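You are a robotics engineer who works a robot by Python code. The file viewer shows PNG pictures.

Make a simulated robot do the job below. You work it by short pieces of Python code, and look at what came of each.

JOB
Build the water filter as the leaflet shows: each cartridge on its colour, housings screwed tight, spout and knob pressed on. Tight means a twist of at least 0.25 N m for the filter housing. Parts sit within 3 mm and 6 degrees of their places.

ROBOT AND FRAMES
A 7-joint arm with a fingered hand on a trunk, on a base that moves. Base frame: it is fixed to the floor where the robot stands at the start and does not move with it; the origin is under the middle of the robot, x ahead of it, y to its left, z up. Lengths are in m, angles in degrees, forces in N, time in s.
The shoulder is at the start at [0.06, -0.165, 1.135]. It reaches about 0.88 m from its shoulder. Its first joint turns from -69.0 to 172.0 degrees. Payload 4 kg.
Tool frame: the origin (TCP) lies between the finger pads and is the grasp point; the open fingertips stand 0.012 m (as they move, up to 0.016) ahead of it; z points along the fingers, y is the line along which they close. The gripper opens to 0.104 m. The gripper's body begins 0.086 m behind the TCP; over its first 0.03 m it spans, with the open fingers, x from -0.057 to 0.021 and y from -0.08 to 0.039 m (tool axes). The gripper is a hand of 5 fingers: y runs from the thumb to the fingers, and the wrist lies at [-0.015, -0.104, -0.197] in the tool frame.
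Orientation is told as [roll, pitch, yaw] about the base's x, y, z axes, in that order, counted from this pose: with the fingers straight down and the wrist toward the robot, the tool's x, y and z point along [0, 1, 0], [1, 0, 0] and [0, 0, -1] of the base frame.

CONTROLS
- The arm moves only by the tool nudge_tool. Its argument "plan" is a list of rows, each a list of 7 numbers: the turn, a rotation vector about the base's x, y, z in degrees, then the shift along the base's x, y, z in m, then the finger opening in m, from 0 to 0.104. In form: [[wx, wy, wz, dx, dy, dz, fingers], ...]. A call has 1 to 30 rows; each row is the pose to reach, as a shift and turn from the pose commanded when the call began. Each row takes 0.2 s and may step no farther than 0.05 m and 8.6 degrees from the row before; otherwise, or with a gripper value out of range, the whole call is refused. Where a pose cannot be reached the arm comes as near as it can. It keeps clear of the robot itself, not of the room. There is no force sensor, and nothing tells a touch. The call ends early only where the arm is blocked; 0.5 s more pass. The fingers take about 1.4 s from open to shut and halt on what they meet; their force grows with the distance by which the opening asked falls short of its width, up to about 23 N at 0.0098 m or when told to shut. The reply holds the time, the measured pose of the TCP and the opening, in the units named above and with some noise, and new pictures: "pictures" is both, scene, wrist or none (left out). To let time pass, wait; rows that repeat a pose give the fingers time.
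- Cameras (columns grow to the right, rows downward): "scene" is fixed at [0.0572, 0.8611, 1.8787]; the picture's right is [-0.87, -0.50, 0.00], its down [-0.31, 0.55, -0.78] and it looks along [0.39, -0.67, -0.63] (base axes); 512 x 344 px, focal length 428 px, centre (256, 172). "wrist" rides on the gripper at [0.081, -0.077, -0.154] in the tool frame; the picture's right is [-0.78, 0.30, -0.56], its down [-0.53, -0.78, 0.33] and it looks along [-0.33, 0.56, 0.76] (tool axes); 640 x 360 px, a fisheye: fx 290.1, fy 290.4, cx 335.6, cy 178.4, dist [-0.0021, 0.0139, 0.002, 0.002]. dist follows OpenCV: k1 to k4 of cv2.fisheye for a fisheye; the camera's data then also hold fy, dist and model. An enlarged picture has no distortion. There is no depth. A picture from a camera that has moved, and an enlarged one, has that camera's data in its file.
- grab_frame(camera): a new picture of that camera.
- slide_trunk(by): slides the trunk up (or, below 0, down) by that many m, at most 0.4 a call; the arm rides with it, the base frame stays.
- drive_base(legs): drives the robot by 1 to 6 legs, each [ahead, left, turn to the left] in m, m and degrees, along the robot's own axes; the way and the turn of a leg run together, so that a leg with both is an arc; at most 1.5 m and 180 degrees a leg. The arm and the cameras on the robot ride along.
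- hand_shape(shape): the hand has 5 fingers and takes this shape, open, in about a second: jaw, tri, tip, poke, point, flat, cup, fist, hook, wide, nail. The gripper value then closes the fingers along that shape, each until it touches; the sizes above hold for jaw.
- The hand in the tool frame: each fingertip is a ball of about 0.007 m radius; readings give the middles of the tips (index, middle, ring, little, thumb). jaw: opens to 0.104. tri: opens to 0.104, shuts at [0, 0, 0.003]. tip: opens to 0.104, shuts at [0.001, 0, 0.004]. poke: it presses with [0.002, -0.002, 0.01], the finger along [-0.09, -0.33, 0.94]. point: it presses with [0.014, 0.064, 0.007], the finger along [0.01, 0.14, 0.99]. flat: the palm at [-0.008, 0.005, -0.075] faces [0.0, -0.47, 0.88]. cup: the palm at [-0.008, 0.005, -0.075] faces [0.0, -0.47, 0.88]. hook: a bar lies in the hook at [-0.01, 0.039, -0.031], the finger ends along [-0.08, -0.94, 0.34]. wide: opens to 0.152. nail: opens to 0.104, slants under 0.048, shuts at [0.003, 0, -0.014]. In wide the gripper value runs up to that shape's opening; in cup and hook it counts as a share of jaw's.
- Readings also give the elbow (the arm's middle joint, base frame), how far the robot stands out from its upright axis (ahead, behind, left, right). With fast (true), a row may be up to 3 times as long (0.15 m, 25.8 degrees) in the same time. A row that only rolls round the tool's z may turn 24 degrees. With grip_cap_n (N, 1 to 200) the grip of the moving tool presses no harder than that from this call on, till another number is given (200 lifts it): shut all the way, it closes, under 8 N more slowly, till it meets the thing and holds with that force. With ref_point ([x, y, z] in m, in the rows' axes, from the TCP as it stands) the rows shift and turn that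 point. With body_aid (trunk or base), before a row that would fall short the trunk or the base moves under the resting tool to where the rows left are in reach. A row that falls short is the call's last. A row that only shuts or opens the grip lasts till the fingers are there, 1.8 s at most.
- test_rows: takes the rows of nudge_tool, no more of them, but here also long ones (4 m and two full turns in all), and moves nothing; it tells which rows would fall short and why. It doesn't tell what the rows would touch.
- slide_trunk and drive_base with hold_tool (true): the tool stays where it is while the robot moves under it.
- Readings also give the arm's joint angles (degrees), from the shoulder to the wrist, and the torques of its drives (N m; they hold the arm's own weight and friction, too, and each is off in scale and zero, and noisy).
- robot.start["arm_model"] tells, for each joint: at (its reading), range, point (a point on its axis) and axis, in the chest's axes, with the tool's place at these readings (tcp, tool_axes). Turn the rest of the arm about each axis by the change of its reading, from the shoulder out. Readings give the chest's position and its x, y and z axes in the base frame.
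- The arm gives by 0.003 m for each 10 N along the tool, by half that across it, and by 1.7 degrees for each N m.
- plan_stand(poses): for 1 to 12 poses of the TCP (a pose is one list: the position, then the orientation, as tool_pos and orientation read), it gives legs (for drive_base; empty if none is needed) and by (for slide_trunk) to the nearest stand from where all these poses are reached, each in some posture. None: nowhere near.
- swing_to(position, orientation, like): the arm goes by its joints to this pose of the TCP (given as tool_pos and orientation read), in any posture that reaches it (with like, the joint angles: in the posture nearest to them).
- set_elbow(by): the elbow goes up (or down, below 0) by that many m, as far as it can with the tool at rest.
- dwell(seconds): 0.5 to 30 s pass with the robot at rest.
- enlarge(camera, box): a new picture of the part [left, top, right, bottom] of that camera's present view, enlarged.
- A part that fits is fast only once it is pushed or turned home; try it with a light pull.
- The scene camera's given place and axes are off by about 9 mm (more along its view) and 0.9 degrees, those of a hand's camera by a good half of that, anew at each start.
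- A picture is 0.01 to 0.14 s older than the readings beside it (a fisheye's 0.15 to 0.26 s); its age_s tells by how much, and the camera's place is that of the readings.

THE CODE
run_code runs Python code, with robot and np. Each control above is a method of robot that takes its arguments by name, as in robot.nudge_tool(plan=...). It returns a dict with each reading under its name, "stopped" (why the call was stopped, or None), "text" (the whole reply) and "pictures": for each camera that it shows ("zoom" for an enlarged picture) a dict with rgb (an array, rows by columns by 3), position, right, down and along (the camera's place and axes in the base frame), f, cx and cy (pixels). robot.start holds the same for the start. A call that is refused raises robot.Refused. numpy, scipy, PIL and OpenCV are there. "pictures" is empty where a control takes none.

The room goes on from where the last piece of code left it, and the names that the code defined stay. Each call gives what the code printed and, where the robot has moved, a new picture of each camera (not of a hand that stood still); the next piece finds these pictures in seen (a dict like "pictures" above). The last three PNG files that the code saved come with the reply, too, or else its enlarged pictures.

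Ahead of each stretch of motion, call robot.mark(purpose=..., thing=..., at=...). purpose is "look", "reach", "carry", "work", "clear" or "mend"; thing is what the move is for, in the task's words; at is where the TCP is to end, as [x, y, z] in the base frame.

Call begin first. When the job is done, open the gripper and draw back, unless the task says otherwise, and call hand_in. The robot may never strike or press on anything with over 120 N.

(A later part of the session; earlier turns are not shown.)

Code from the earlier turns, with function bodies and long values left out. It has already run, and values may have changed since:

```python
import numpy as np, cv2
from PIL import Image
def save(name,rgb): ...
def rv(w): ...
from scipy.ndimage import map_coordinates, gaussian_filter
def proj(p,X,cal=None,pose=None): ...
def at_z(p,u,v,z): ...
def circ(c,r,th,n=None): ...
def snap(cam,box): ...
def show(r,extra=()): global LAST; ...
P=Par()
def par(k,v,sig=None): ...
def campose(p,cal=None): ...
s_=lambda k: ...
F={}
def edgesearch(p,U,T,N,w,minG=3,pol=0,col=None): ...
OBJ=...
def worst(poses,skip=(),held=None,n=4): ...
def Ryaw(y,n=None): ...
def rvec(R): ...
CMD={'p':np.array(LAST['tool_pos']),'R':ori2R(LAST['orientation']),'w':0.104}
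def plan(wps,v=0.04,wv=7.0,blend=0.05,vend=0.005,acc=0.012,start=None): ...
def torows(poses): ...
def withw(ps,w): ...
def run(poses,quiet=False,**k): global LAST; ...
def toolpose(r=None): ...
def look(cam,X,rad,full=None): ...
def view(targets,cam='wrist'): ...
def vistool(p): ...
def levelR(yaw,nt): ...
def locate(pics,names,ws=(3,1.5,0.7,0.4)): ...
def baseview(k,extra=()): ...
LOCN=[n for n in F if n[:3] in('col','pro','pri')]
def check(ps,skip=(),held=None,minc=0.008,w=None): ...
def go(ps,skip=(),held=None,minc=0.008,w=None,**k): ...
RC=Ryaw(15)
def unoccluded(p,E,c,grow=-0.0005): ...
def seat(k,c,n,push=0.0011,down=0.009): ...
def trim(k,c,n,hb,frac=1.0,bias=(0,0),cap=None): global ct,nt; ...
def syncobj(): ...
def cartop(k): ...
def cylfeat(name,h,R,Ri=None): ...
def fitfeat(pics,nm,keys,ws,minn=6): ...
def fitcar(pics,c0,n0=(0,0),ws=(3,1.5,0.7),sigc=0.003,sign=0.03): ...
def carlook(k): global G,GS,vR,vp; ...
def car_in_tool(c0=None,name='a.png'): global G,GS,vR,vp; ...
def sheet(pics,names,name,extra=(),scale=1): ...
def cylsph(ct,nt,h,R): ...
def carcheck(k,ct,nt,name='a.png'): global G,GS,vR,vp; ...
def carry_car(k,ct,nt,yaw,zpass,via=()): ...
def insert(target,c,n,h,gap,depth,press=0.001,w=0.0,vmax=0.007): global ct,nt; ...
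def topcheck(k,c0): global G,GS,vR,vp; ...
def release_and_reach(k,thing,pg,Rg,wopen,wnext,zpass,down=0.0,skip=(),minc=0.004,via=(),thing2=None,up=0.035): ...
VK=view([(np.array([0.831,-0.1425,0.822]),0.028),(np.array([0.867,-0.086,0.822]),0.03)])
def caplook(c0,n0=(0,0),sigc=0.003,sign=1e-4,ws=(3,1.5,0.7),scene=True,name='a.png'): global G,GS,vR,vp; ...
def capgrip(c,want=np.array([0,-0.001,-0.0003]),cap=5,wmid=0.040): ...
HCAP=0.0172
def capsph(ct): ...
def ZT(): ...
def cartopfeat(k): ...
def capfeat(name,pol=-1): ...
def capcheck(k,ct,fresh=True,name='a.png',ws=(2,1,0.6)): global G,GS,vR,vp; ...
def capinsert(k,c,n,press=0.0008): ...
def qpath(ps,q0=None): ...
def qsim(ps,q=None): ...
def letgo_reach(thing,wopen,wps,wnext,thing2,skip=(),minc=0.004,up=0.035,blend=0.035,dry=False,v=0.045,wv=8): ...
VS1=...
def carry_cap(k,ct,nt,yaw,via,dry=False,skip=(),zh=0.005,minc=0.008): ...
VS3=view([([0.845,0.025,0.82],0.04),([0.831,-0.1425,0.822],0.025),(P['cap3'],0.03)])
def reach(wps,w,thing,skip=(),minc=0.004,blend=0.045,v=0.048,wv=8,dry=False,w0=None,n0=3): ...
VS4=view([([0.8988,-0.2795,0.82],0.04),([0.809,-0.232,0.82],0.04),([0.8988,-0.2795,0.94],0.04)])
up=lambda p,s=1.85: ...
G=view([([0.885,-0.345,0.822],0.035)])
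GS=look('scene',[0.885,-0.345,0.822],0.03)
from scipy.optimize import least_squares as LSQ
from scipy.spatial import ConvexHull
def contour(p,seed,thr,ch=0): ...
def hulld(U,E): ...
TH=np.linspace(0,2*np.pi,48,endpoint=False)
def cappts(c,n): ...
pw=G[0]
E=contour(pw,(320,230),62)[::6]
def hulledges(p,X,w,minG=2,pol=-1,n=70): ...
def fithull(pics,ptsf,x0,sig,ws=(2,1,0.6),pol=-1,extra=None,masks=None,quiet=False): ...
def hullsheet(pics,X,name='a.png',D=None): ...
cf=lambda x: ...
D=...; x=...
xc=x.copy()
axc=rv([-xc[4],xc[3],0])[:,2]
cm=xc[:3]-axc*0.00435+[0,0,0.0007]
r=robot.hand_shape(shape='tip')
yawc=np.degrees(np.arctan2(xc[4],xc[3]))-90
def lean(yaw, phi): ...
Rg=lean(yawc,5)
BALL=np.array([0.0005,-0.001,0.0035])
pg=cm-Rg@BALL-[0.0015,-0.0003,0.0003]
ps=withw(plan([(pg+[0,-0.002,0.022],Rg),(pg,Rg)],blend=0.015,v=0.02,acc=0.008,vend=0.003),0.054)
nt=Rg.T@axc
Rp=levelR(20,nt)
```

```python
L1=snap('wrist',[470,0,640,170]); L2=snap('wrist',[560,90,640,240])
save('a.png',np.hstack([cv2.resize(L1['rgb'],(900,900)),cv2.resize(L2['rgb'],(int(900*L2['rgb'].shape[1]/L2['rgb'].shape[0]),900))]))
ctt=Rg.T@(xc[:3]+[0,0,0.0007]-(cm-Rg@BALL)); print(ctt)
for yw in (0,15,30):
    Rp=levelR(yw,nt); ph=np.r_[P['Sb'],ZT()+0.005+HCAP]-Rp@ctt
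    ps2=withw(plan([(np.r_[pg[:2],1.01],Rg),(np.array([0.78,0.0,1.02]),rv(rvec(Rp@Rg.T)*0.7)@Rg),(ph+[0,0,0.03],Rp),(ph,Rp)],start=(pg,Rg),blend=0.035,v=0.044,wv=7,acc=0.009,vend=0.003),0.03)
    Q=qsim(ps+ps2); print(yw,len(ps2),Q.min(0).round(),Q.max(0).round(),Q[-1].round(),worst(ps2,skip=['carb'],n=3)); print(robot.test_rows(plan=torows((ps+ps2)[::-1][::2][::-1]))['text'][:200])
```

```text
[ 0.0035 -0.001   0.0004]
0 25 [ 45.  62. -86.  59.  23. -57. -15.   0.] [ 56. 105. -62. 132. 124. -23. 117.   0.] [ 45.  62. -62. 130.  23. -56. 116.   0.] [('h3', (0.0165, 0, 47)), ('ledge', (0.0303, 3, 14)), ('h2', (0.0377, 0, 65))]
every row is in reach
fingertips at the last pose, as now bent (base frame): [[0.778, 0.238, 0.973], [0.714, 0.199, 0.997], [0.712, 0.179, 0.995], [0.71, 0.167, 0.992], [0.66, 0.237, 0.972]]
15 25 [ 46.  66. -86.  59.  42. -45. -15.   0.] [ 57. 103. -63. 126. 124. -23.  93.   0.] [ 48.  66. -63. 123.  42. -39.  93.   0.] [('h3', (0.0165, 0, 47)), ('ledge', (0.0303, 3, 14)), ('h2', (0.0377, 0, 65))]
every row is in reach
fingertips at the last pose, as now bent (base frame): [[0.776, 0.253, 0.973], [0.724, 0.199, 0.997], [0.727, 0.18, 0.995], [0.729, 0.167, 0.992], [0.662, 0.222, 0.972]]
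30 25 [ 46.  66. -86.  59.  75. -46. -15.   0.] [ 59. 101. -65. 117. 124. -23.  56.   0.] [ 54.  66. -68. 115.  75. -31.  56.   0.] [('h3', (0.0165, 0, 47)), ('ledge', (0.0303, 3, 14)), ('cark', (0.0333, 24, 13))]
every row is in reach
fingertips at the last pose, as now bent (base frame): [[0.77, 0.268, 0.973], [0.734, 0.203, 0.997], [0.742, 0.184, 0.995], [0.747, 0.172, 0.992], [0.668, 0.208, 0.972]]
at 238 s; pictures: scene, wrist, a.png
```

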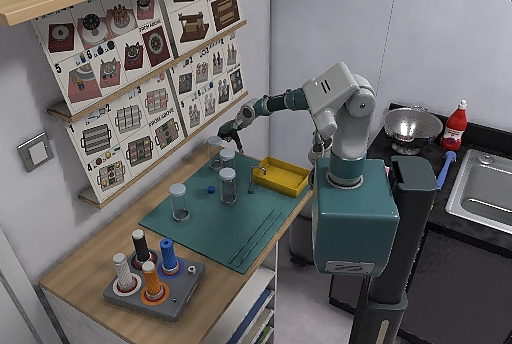

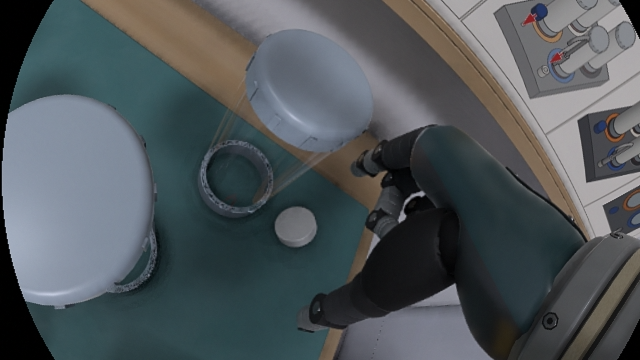

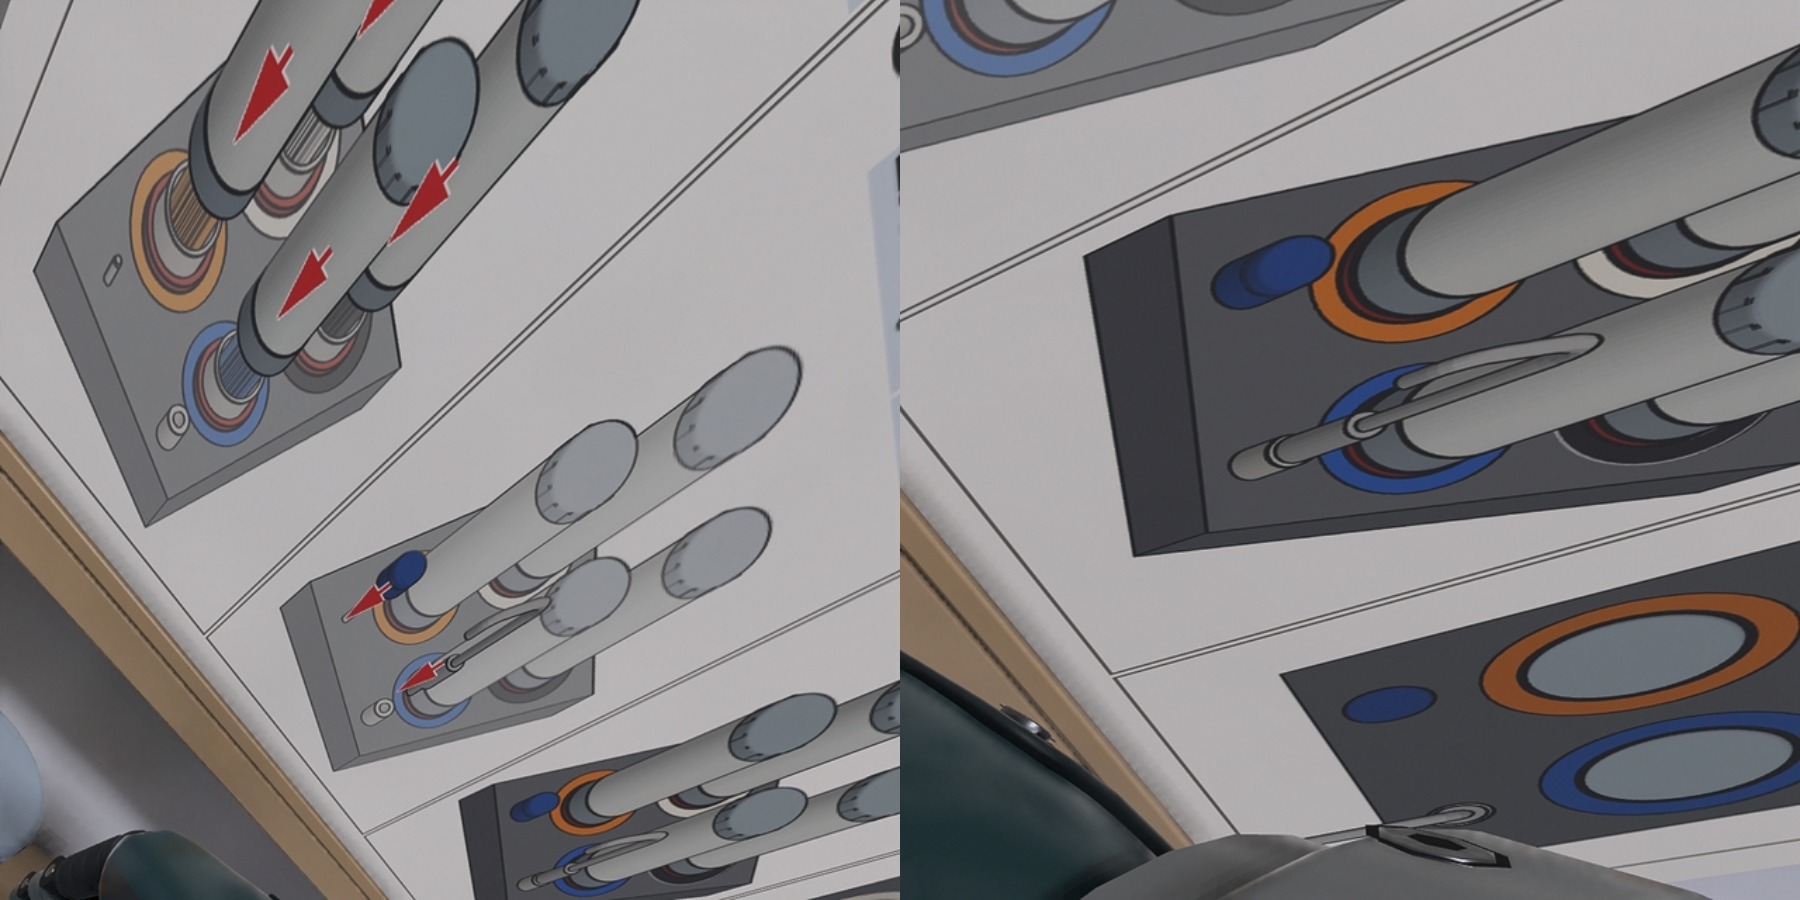

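```python
r=run(ps,grip_cap_n=12); print(r['fingertips'])
G=view([(cm,0.03)]); GS=look('scene',cm,0.03); vp,vR=vistool(G[0]); pw=G[0]
x,D=fithull([pw],cf,xc,[0.003]*3+[0.1]*2,ws=(3,1.5,0.7),extra=lambda x:np.array([(cf(x)[:,2].min()-0.8125)/0.0015]))
ax2=rv([-x[4],x[3],0])[:,2]; print(np.degrees(np.hypot(*x[3:])),cf(x)[:,2].min(),'mid in tool',vR.T@(x[:3]-ax2*0.00435-vp)*1000,'axis',vR.T@ax2,'true-cmd',(vp-CMD['p'])*1000)
hullsheet([pw,GS],cf(x)[np.r_[0:48,240:288]],D=D)
```

```text
t 239.5 pos [0.8909, -0.3412, 0.828] ori [5.0, 0.0, -3.3] w 0.0528 stopped None
  q [52.4, 86.4, -87.5, 60.9, 120.1, -22.1, -11.2] tq [4.76, 17.9, 6.15, -2.69, 0.13, 0.64, -0.02]
  err mm [ 0.7 -0.3 -0.3] deg [0.   0.   0.36] elbow [0.5087, -0.3186, 1.187]
[[-0.0002, 0.0335, 0.0041], [-0.0085, -0.0039, -0.0472], [-0.0246, -0.0073, -0.0548], [-0.0362, -0.0077, -0.062], [0.0, -0.0351, 0.003]]
fit [ 0.8893 -0.338   0.8263  0.0397  0.6851] sd [ 0.1  0.2  0.3 18.5 16.3] [(66, 0.39)]
39.32085832311421 0.8097445488632506 mid in tool [-0.1996 -1.5824  5.4815] axis [ 0.6986 -0.001  -0.7155] true-cmd [ 0.436  -0.2358  0.1935]
at 240 s; pictures: scene, wrist, a.png
```

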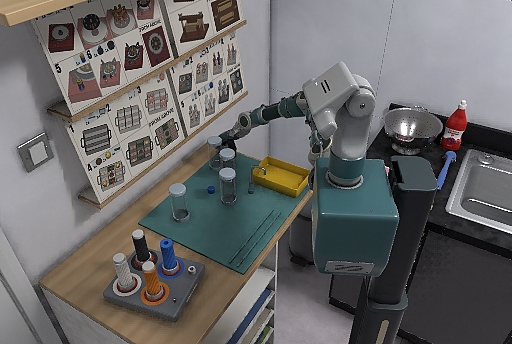

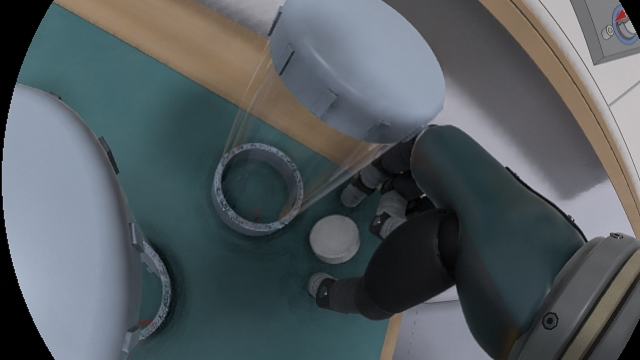

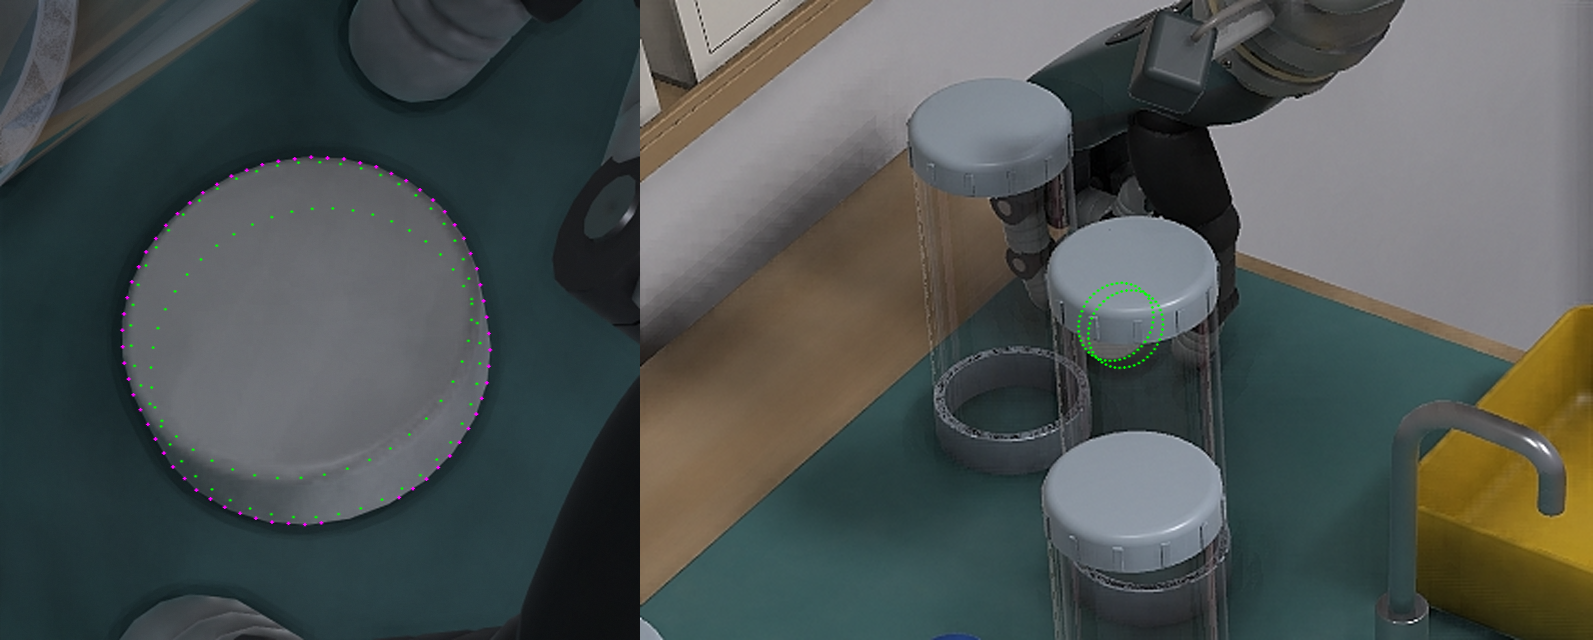

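```python
def cappts(c,n,Rc=None,t=None,f=0.0012):
    ax=rv([-n[1],n[0],0])[:,2]; Rc=Rc or RC[0]; t=t or RC[1]
    return np.vstack([circ(c-ax*h,r,TH,n) for h,r in((0,Rc-f),(0.3*f,Rc-0.3*f),(f,Rc),(t-f,Rc),(t-0.3*f,Rc-0.3*f),(t,Rc-f))])
RC=[0.0162,0.0087]
for p,k in((VS1[-1],'cap1'),(VS3[-1],'cap3'),(VK[1],'cap3'),(VS1[-2],'cap3')):
    y,_=fithull([p],lambda y:cappts(y[:3],[0,0],y[3],y[4]),[*P[k][:2],0.8298,0.016,0.009],[0.003,0.003,0.0001,0.001,0.002],ws=(3,1.5,0.7))
    print('   R,t mm',y[3:]*1000)
```

```text
fit [ 0.6681 -0.1141  0.8298  0.0159  0.0097] sd [0.1 0.1 0.1 0.  0.2] [(65, 0.29)]
   R,t mm [15.918   9.6554]
fit [ 0.8671 -0.0859  0.8298  0.0161  0.0098] sd [0.1 0.  0.1 0.  0.2] [(70, 0.22)]
   R,t mm [16.0562  9.8057]
fit [ 0.8656 -0.0875  0.8298  0.016   0.01  ] sd [0.1 0.  0.1 0.  0.4] [(70, 0.25)]
   R,t mm [15.9737 10.0051]
fit [ 0.8653 -0.0859  0.8298  0.0159  0.0096] sd [0.1 0.1 0.1 0.  0.1] [(70, 0.23)]
   R,t mm [15.9095  9.5797]
at 240 s; pictures: none, as the robot has not moved
```

```python
RC=[0.01597,0.0097]
x,D=fithull([pw],cf,x,[0.003]*3+[0.1]*2,ws=(1.5,0.7),extra=lambda x:np.array([(cf(x)[:,2].min()-0.8125)/0.0015]))
ax2=rv([-x[4],x[3],0])[:,2]; mid=x[:3]-ax2*0.00485; print(np.degrees(np.hypot(*x[3:])),cf(x)[:,2].min(),'mid in tool',vR.T@(mid-vp)*1000,'axis',vR.T@ax2)
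```

```text
fit [ 0.8887 -0.3369  0.8284  0.0665  0.7009] sd [ 0.1  0.2  0.3 17.4 15.8] [(66, 0.26)]
40.338301401725445 0.8111823398948136 mid in tool [ 0.6717 -2.3694  3.8199] axis [ 0.7107  0.0228 -0.7031]
at 240 s; pictures: none, as the robot has not moved
```

```python
r=capgrip(mid,want=np.array([0.0002,-0.0011,0.0034]),cap=6,wmid=0.040)
def tipcap(x0,name='a.png',scene=False,sig=None,ws=(2.5,1.2,0.7)):
    global G,GS,vp,vR
    G=view([(x0[:3]-[0,0,0.004],0.03)]); GS=look('scene',x0[:3],0.03); vp,vR=vistool(G[0])
    x,D=fithull(G+([GS] if scene else []),cf,x0,sig or [0.003]*3+[0.1]*2,ws=ws,pol=0)
    a=rv([-x[4],x[3],0])[:,2]; print('tilt',np.degrees(np.hypot(*x[3:])),'mid in tool',vR.T@(x[:3]-a*0.00485-vp)*1000,'axis',vR.T@a,'true-cmd',(vp-CMD['p'])*1000)
    hullsheet(G+[GS],cf(x)[np.r_[0:48,240:288]],name,D=D); return x
x=tipcap(x)
```

```text
trim mm [-1.2388  0.5786 -0.3751]
t 241.9 pos [0.8899, -0.3399, 0.8276] ori [5.0, 0.0, -3.4] w 0.0263 stopped None
  q [52.3, 86.6, -87.5, 61.4, 119.7, -21.8, -10.7] tq [5.08, 17.61, 6.21, -2.48, 0.11, 0.61, 0.0]
  err mm [ 0.9  0.4 -0.3] deg [0.   0.   0.26] elbow [0.5075, -0.3163, 1.1886]
[[-0.0003, 0.0201, 0.0037], [-0.0093, -0.0034, -0.0508], [-0.0253, -0.0072, -0.0588], [-0.0365, -0.0085, -0.065], [-0.0005, -0.0206, 0.0022]]
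fit [ 0.8896 -0.3368  0.8287  0.1563  0.6881] sd [ 0.3  0.2  0.4 33.7 21.2] [(37, 0.2)]
tilt 40.427513592585235 mid in tool [0.2023 0.2561 2.338 ] axis [ 0.7041  0.1037 -0.7025] true-cmd [-0.362   0.1037 -0.5919]
at 242 s; pictures: scene, wrist, a.png
```

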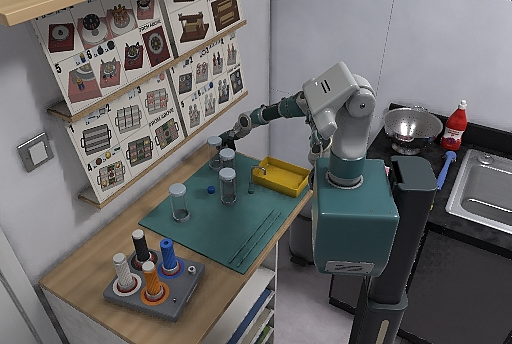

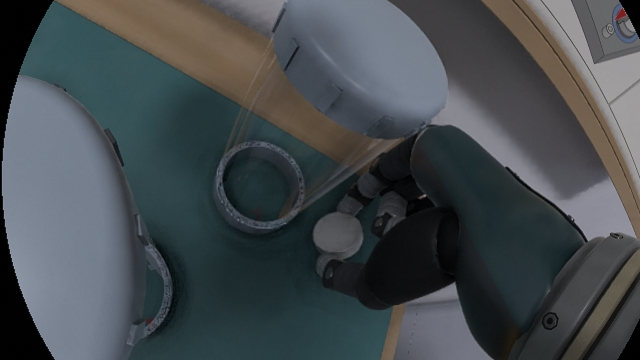

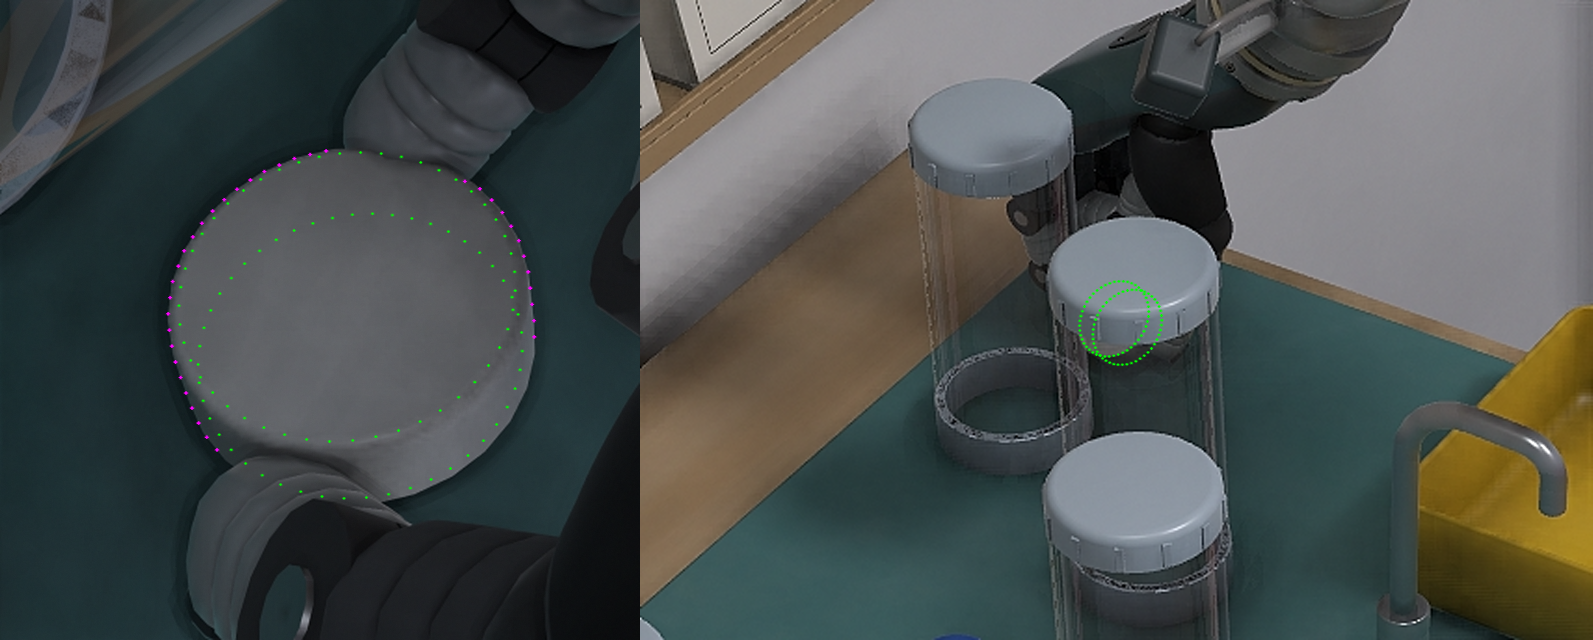

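```python
robot.mark(purpose='carry',thing='white cap',at=[0.717,0.239,0.96])
p0=CMD['p'].copy()
r=run(withw(plan([(p0+[0,-0.002,0.03],CMD['R'])],v=0.009,acc=0.004,vend=0.006),0.0)); print(r['fingertips'])
x=tipcap(x+np.r_[0,-0.002,0.03,0,0])
```

```text
t 243.4 pos [0.8903, -0.3414, 0.8573] ori [5.1, 0.0, -3.3] w 0.0254 stopped None
  q [54.5, 89.5, -85.2, 64.4, 113.6, -25.5, -6.1] tq [4.77, 17.09, 6.58, -2.4, 0.12, 0.64, -0.04]
  err mm [ 1.3  0.9 -0.6] deg [ 0.1  -0.01  0.36] elbow [0.4983, -0.3263, 1.2019]
[[-0.0003, 0.0201, 0.0037], [-0.0088, -0.0017, -0.0588], [-0.0251, -0.0048, -0.0655], [-0.0374, -0.0045, -0.0714], [-0.001, -0.0202, 0.0034]]
fit [ 0.8908 -0.34    0.8592  0.1691  0.7039] sd [ 0.4  0.2  0.5 35.3 20.9] [(35, 0.29)]
tilt 41.480520893040584 mid in tool [-0.2338  0.939   2.7466] axis [ 0.7141  0.1154 -0.6905] true-cmd [ 0.1468 -0.7169  0.4015]
at 243 s; pictures: scene, wrist, a.png
```

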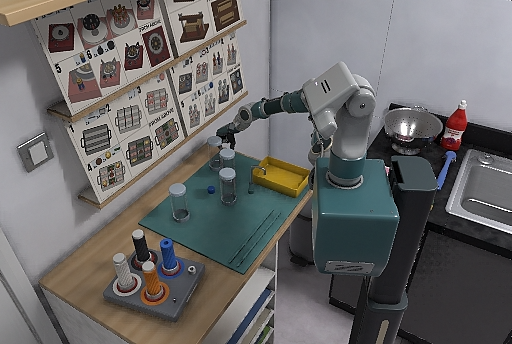

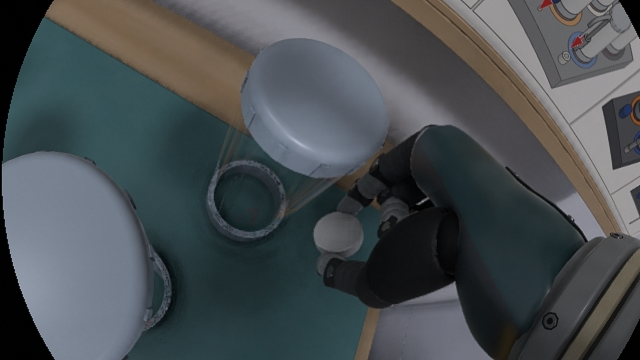

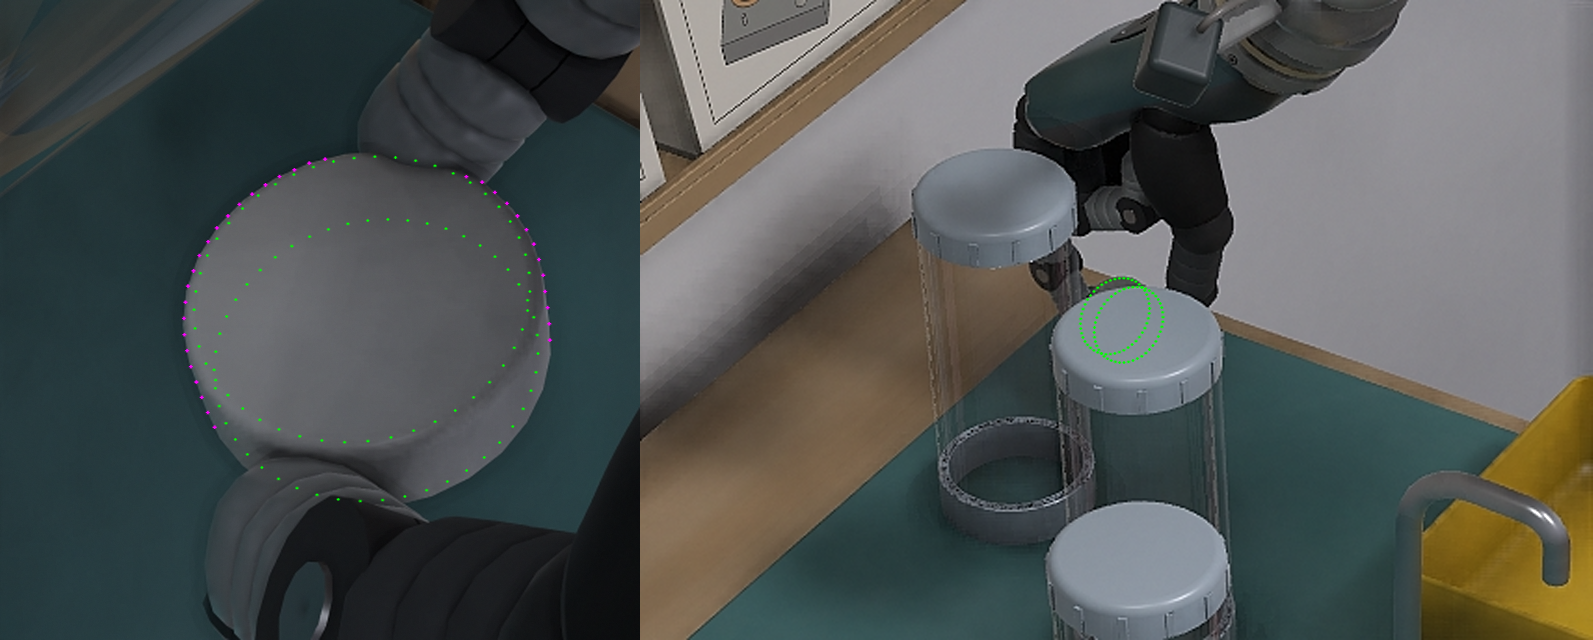

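```python
nt=np.array([0.710,0.108,-0.696]); nt/=np.linalg.norm(nt); ct=np.array([0.0,0.0005,0.0027])+nt*0.00485
Rp=levelR(18,nt); ph=np.r_[P['Sb'],ZT()+0.007+HCAP]-Rp@ct-[0.001,-0.0005,0.001]; p0=CMD['p'].copy(); R0=CMD['R']
ps=withw(plan([(np.r_[p0[:2]+[-0.003,-0.002],1.012],R0),(np.array([0.78,0.0,1.02]),rv(rvec(Rp@R0.T)*0.7)@R0),(ph+[0,0,0.028],Rp),(ph,Rp)],blend=0.04,v=0.04,wv=6,acc=0.007,vend=0.003),0.0)
Q=qsim(ps); print(Q.min(0).round(),Q.max(0).round())
held=np.array([[*(ct-nt*0.005),0.0168],[*(ct-nt*0.011),0.0078]])
r=go(ps+[ps[-1]],held=held,skip=['carb'],w=0.028); print(r['fingertips'])
def capcheck2(k,ct,nt,name='a.png',fresh=True):
    global G,GS,vp,vR
    if fresh:
        p,R=toolpose(); c0=p+R@ct
        G=baseview(k,[(c0-[0,0,0.012],0.032)]); GS=look('scene',c0-[0,0,0.012],0.03)
        locate(G[:-1],[n for n in LOCN if n[:3]!='pri']); vp,vR=vistool(G[0])
    x,D=fithull([G[-1],GS],cf,np.r_[vp+vR@ct,(vR@nt)[:2]],[0.002]*3+[0.06]*2,ws=(2,1,0.6),pol=0)
    par('T'+k,[*P['S'+k],ZT()],[0.001,0.001,0.0003]); F['top'+k]=(lambda:(P['T'+k],s_('Rcar'),None),dict(side='near',half=70,minG=1.5))
    fitfeat([G[-1],GS],['top'+k],('T'+k,),(1.2,0.6)); c,n=x[:3],x[3:]; nn=rv([-n[1],n[0],0])[:,2]
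    print('plug offset mm',((c-nn*HCAP)-P['T'+k])*1000,'top offset',(c-P['T'+k])*1000,'tilt',np.degrees(n),'in tool',vR.T@(c-vp)*1000,vR.T@nn,'true-cmd',(vp-CMD['p'])*1000)
    hullsheet([G[-1],GS],np.vstack([cf(x)[np.r_[0:48,240:288]],circ(P['T'+k],s_('Rcar'),TH)]),name,D=D); return c,n
assert r['width']>0.015
c,n=capcheck2('b',ct,nt)
```

```text
[ 47.  67. -84.  63.  29. -46.  -9.   0.] [ 62. 104. -66. 127. 117. -26. 101.   0.]
28 rows; clear [('h3', (0.0157, 0, 67)), ('ledge', (0.0335, 3, 14)), ('cark', (0.0441, 26, 11))] wrist dist 0.329..0.582 every row is in reach
t 249.9 pos [0.7169, 0.2368, 0.9732] ori [45.5, -6.2, 15.2] w 0.0253 stopped None
  q [52.5, 66.9, -71.5, 125.4, 26.8, -34.6, 104.5] tq [7.87, 8.02, 7.2, 3.42, -0.46, 0.58, -0.12]
  err mm [ 1.3 -0.4 -0.3] deg [-0.07 -0.02 -0.2 ] elbow [0.5782, -0.2516, 1.1277]
[[-0.0003, 0.0201, 0.0037], [-0.0088, -0.0017, -0.0588], [-0.0251, -0.0048, -0.0655], [-0.0374, -0.0045, -0.0714], [-0.001, -0.0202, 0.0034]]
{'v95': (12, 0.059)}
v95 [-0.0004  0.0016 -0.0002  0.0014 -0.0022  0.0008] [0.0003 0.0004 0.0003 0.0014 0.0011 0.0005]
fit [0.7176 0.2394 0.977  0.0194 0.0204] sd [ 0.1  0.1  0.1 15.9 15.7] [(38, 0.49), (45, 0.23)]
[('sb', 28, np.float64(0.21))] {'Tb': ([0.7175, 0.2391, 0.9534], [0.3, 0.3, 0.3])}
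plug offset mm [-0.158  -0.0152  6.486 ] top offset [ 0.1765  0.335  23.6792] tilt [1.1142 1.1669] in tool [ 3.3041  1.5707 -0.7169] [ 0.7177  0.1329 -0.6835] true-cmd [1.3107 0.0846 0.5167]
at 250 s; pictures: scene, wrist, a.png
```

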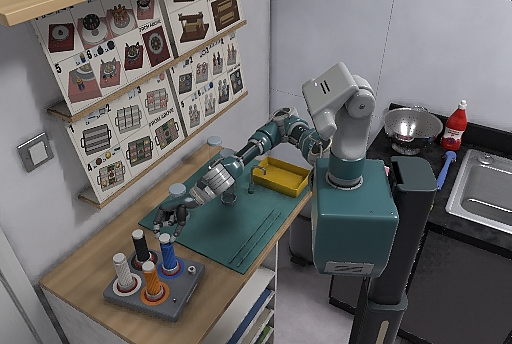

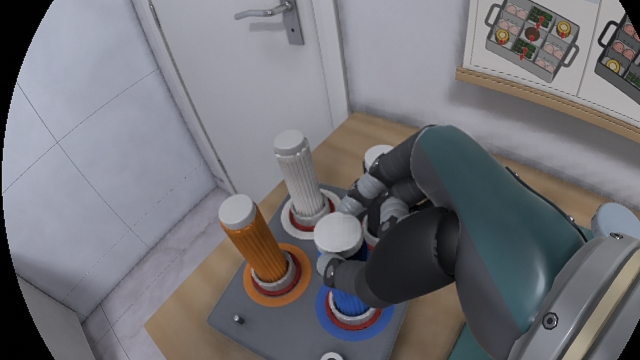

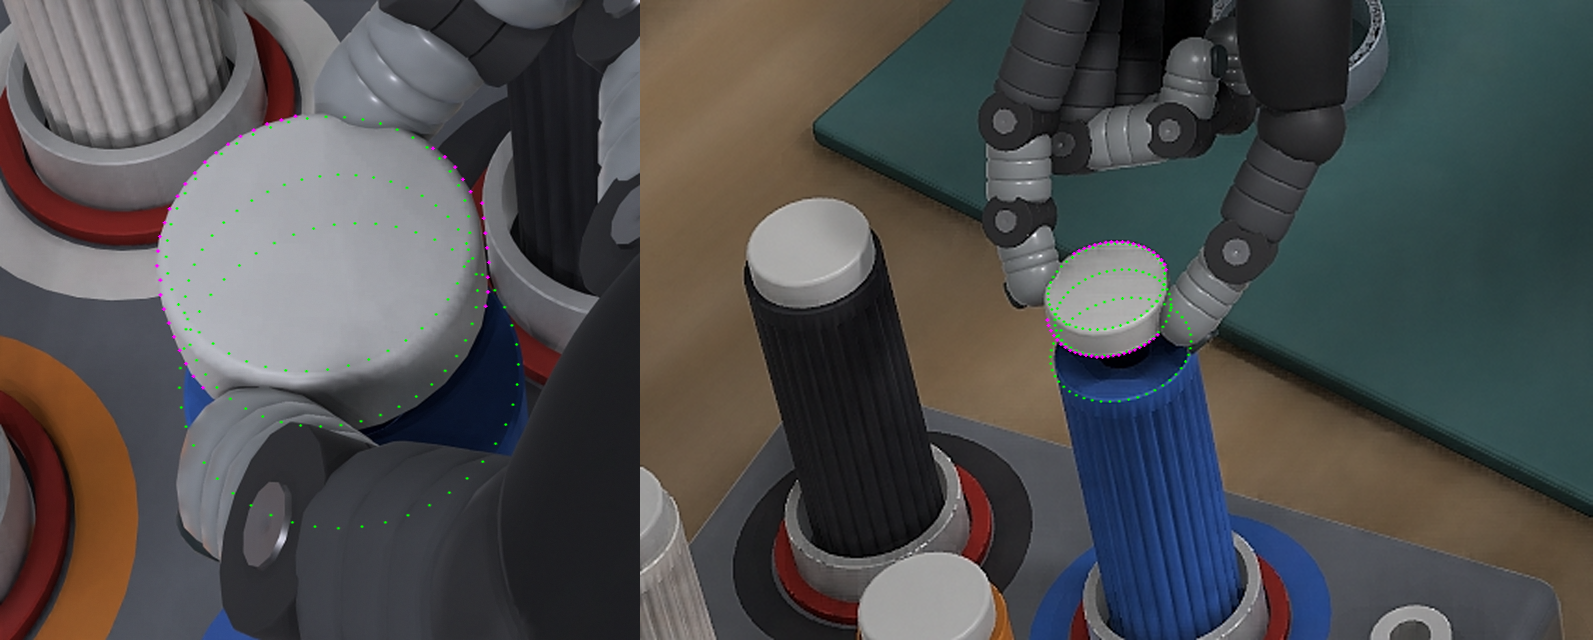

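```python
P['Tb'][:2]=[0.7172,0.2386]
r=capinsert('b',c,n,press=-0.0008); print(r['fingertips'])
c,n=capcheck2('b',ct,nt)
```

```text
t 252.0 pos [0.7158, 0.236, 0.9594] ori [46.3, -6.8, 15.2] w 0.0253 stopped None
  q [48.9, 66.5, -70.6, 124.4, 22.1, -32.4, 106.8] tq [7.74, 7.6, 6.4, 3.21, -0.41, 0.36, -0.14]
  err mm [ 0.6 -0.5  0.1] deg [ 0.27  0.17 -0.11] elbow [0.5721, -0.2511, 1.1177]
[[-0.0003, 0.0201, 0.0037], [-0.0088, -0.0017, -0.0588], [-0.0251, -0.0048, -0.0655], [-0.0374, -0.0045, -0.0714], [0.0013, -0.0199, 0.0027]]
{'v96': (12, 0.058)}
v96 [ 0.      0.0008  0.0003  0.0017 -0.0011 -0.0015] [0.0003 0.0003 0.0003 0.0013 0.0011 0.0005]
fit [ 0.7168  0.2388  0.9638  0.0299 -0.0047] sd [ 0.1  0.1  0.1 14.8 13.2] [(39, 0.3), (47, 0.07)]
[('sb', 22, np.float64(0.05))] {'Tb': ([0.7174, 0.2379, 0.9534], [0.4, 0.3, 0.3])}
plug offset mm [-1.1094  0.9623 -6.7713] top offset [-0.5949  0.8816 10.4208] tilt [ 1.714  -0.2689] in tool [ 3.9189  1.4734 -0.275 ] [ 0.7075  0.1472 -0.6913] true-cmd [ 1.2449 -0.386   1.3236]
at 252 s; pictures: scene, wrist, a.png
```

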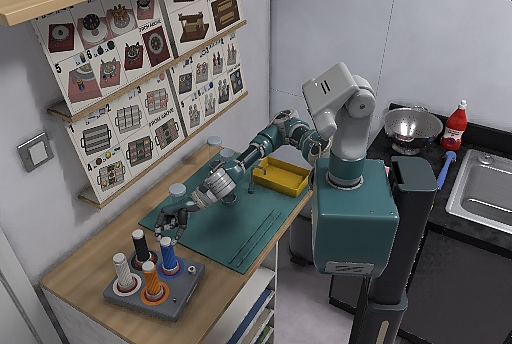

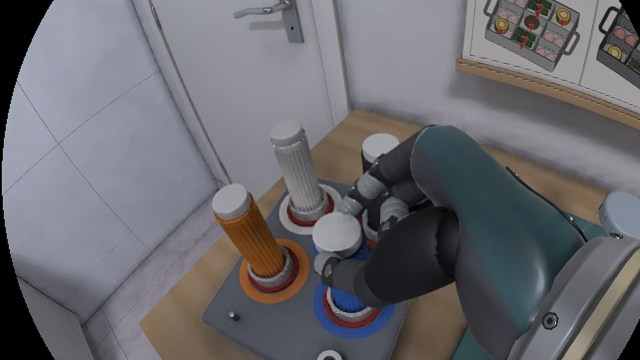

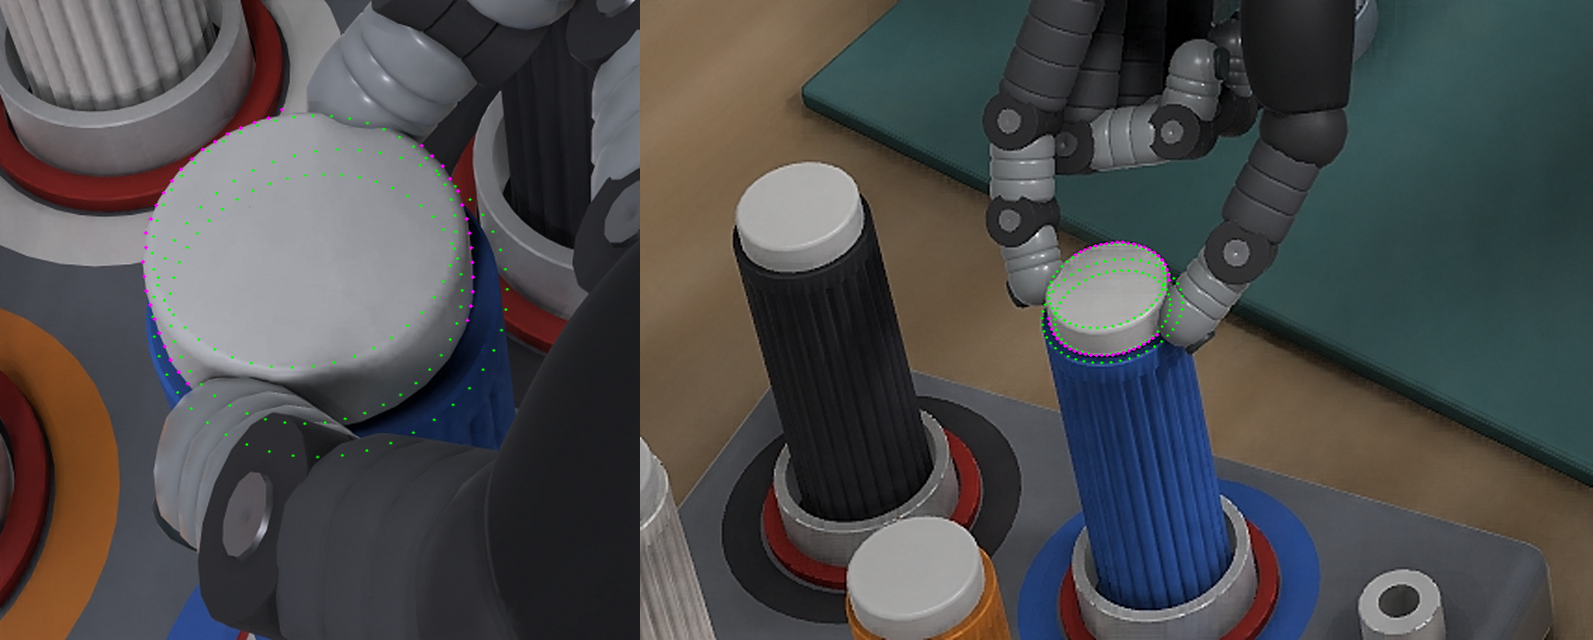

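```python
par('Rho',0.030,0.003); par('Rhi',0.0248,0.003); par('hhr',0.016,0.004)
def hfeat(k):
    def ax(): n=P[k+'n']; return rv([-n[1],n[0],0])[:,2]
    F[k+'TO']=(lambda:(P[k]+ax()*s_('hhr'),s_('Rho'),P[k+'n']),dict(side='far',half=70,pol=-1,minG=1.5))
    F[k+'TI']=(lambda:(P[k]+ax()*s_('hhr'),s_('Rhi'),P[k+'n']),dict(pol=1,minG=1.5))
    F[k+'BO']=(lambda:(P[k],s_('Rho'),P[k+'n']),dict(side='near',half=75,pol=-1,minG=1.5))
    return [k+'TO',k+'TI',k+'BO']
HN={}
for k in ['h1','h2','h3','h4']:
    par(k,[*OBJ[k][:2],s_('zm')],[0.004,0.004,0.0005]); par(k+'n',[0,0],1e-5); HN[k]=hfeat(k)
sheet([VS1[0],VS3[0],VS4[0]],sum(HN.values(),[]),'b.png')
for k,p in (('h1',VS1[0]),('h4',VS3[0]),('h3',VS4[0])):
    fitfeat([p],HN[k],(k,),(3,2)); fitfeat([p],HN[k],(k,'Rho','Rhi','hhr'),(1.5,1,0.6))
sheet([VS1[0],VS3[0],VS4[0]],sum(HN.values(),[]),'a.png')
```

```text
[('wO', 30, 1.6), ('wI', 60, 0.24), ('wO', 24, 1.38)] {'h1': ([0.7444, -0.1315, 0.8101], [0.1, 0.2, 0.3])}
[('wO', 30, 0.04), ('wI', 60, 0.02), ('wO', 30, 0.05)] {'h1': ([0.744, -0.1295, 0.8125], [0.1, 0.4, 0.5]), 'Rho': ([0.0278], [0.1]), 'Rhi': ([0.0242], [0.1]), 'hhr': ([0.0159], [0.2])}
[('wO', 30, 0.02), ('wI', 60, 0.04), ('wO', 30, 0.04)] {'h4': ([0.8448, 0.0223, 0.814], [0.1, 0.1, 0.1])}
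[('wO', 30, 0.03), ('wI', 60, 0.02), ('wO', 30, 0.04)] {'h4': ([0.8456, 0.0231, 0.8125], [0.3, 0.3, 0.5]), 'Rho': ([0.028], [0.1]), 'Rhi': ([0.0244], [0.1]), 'hhr': ([0.016], [0.2])}
[('wO', 30, 0.03), ('wI', 60, 0.02), ('wO', 30, 0.05)] {'h3': ([0.8983, -0.2808, 0.8129], [0.1, 0.0, 0.1])}
[('wO', 30, 0.05), ('wI', 60, 0.02), ('wO', 30, 0.04)] {'h3': ([0.8985, -0.2808, 0.8125], [0.3, 0.0, 0.5]), 'Rho': ([0.0281], [0.1]), 'Rhi': ([0.0244], [0.1]), 'hhr': ([0.0161], [0.3])}
at 252 s; pictures: b.png, a.png
```

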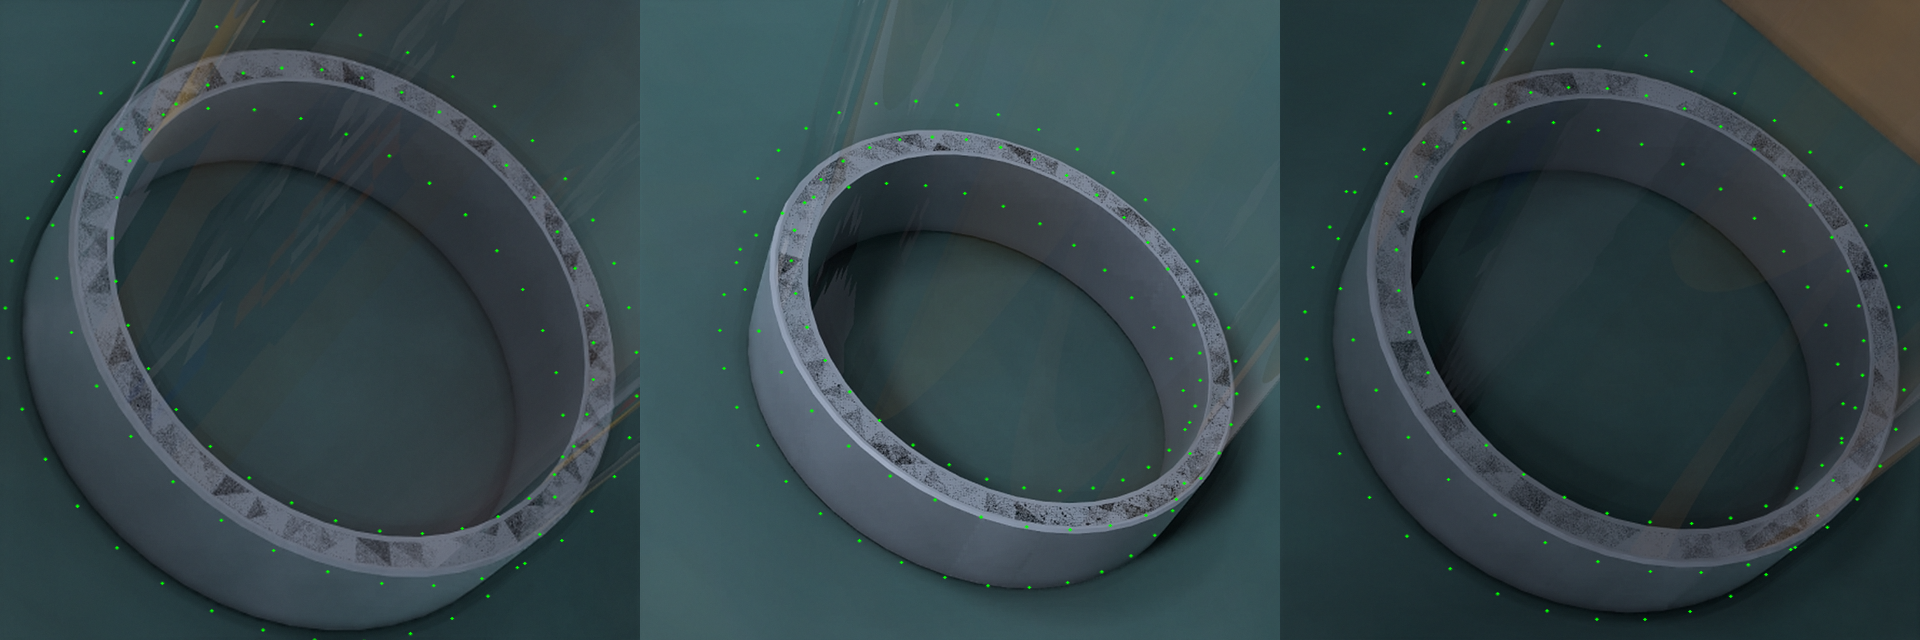

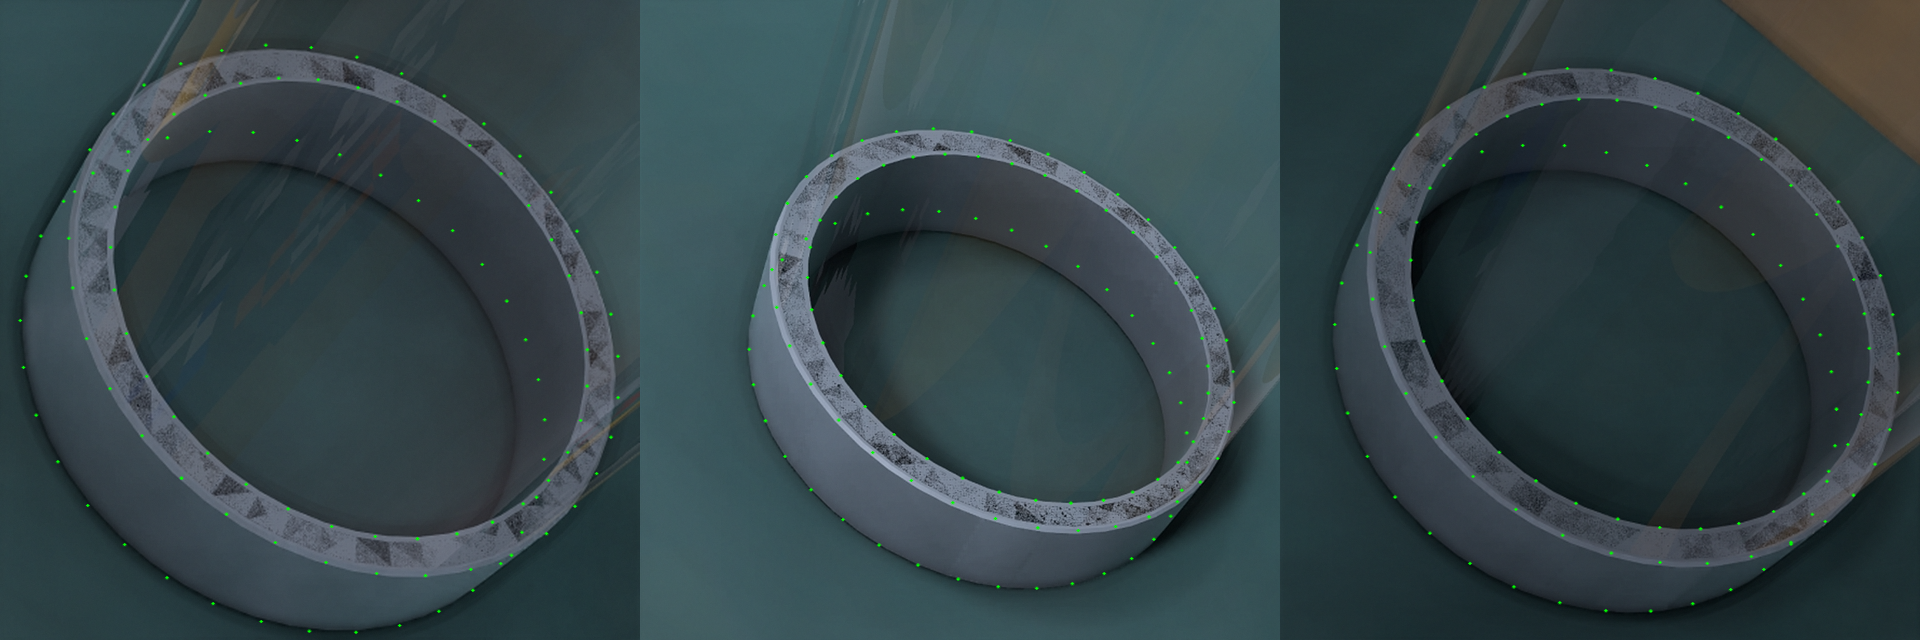

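```python
P['Rho'][:]=0.028; P['Rhi'][:]=0.0244; P['hhr'][:]=0.016
for k,p in (('h1',VS1[0]),('h4',VS3[0]),('h3',VS4[0]),('h2',VS1[5])): fitfeat([p],HN[k],(k,),(2.5,1.2,0.6))
def lidpts(c,n,Rl=None,t=None,f=None):
    ax=rv([-n[1],n[0],0])[:,2]; Rl=Rl or LID[0]; t=t or LID[1]; f=f or LID[2]
    a=np.radians([0,30,60,90]); return np.vstack([circ(c-ax*h,r,TH,n) for h,r in list(zip(f*(1-np.cos(a)),Rl-f+f*np.sin(a)))+[(t,Rl)]])
LID=[0.028,0.015,0.003]
SH4=look('scene',[*P['h4'][:2],0.94],0.04); SH3=look('scene',[*P['h3'][:2],0.94],0.04)
for pics,k in (([VS1[1]],'h1'),([VS4[2]],'h3'),([SH4],'h4')):
    y,D=fithull(pics,lambda y:lidpts(y[:3],[0,0],y[3],y[4],y[5]),[*P[k][:2],0.946,0.028,0.015,0.003],[0.0004,0.0004,0.003,0.001,0.003,0.001],ws=(3,1.5,0.7),pol=0)
    print(k,'height',y[2]-s_('zm'),y[3:]*1000); hullsheet(pics,lidpts(y[:3],[0,0],y[3],y[4],y[5])[np.r_[0:48,144:240]],k+'.png',D=D)
save('a.png',np.hstack([np.array(Image.open(k+'.png'))[:640,:640 if k!='h4' else None][:,-640 if k!='h4' else 150:][:,:640] for k in ('h1','h3','h4')]))
```

```text
[('wO', 30, 0.05), ('wI', 60, 0.03), ('wO', 30, 0.05)] {'h1': ([0.7443, -0.1304, 0.8111], [0.0, 0.1, 0.1])}
[('wO', 30, 0.03), ('wI', 60, 0.02), ('wO', 30, 0.04)] {'h4': ([0.8455, 0.0231, 0.8127], [0.1, 0.1, 0.1])}
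[('wO', 30, 0.03), ('wI', 60, 0.03), ('wO', 30, 0.06)] {'h3': ([0.8983, -0.2807, 0.813], [0.1, 0.0, 0.1])}
[('wO', 30, 0.05), ('wI', 60, 0.02), ('wO', 25, np.float64(0.08))] {'h2': ([0.8081, -0.231, 0.811], [0.1, 0.2, 0.2])}
fit [ 0.7443 -0.1304  0.9465  0.0281  0.0141  0.0041] sd [0.1 0.4 0.2 0.1 0.2 0.5] [(54, 0.8)]
h1 height 0.133983434443952 [28.1118 14.0782  4.0654]
fit [ 0.8983 -0.2806  0.9483  0.0285  0.0202  0.004 ] sd [0.4 0.1 0.2 0.1 0.2 0.5] [(37, 0.7)]
h3 height 0.13572506478280388 [28.5361 20.198   3.9993]
fit [0.8454 0.0216 0.9466 0.0283 0.0139 0.0036] sd [0.4 0.5 0.9 0.3 0.9 1.3] [(64, 0.16)]
h4 height 0.13403883092765878 [28.2756 13.9325  3.5703]
at 252 s; pictures: h3.png, h4.png, a.png
```

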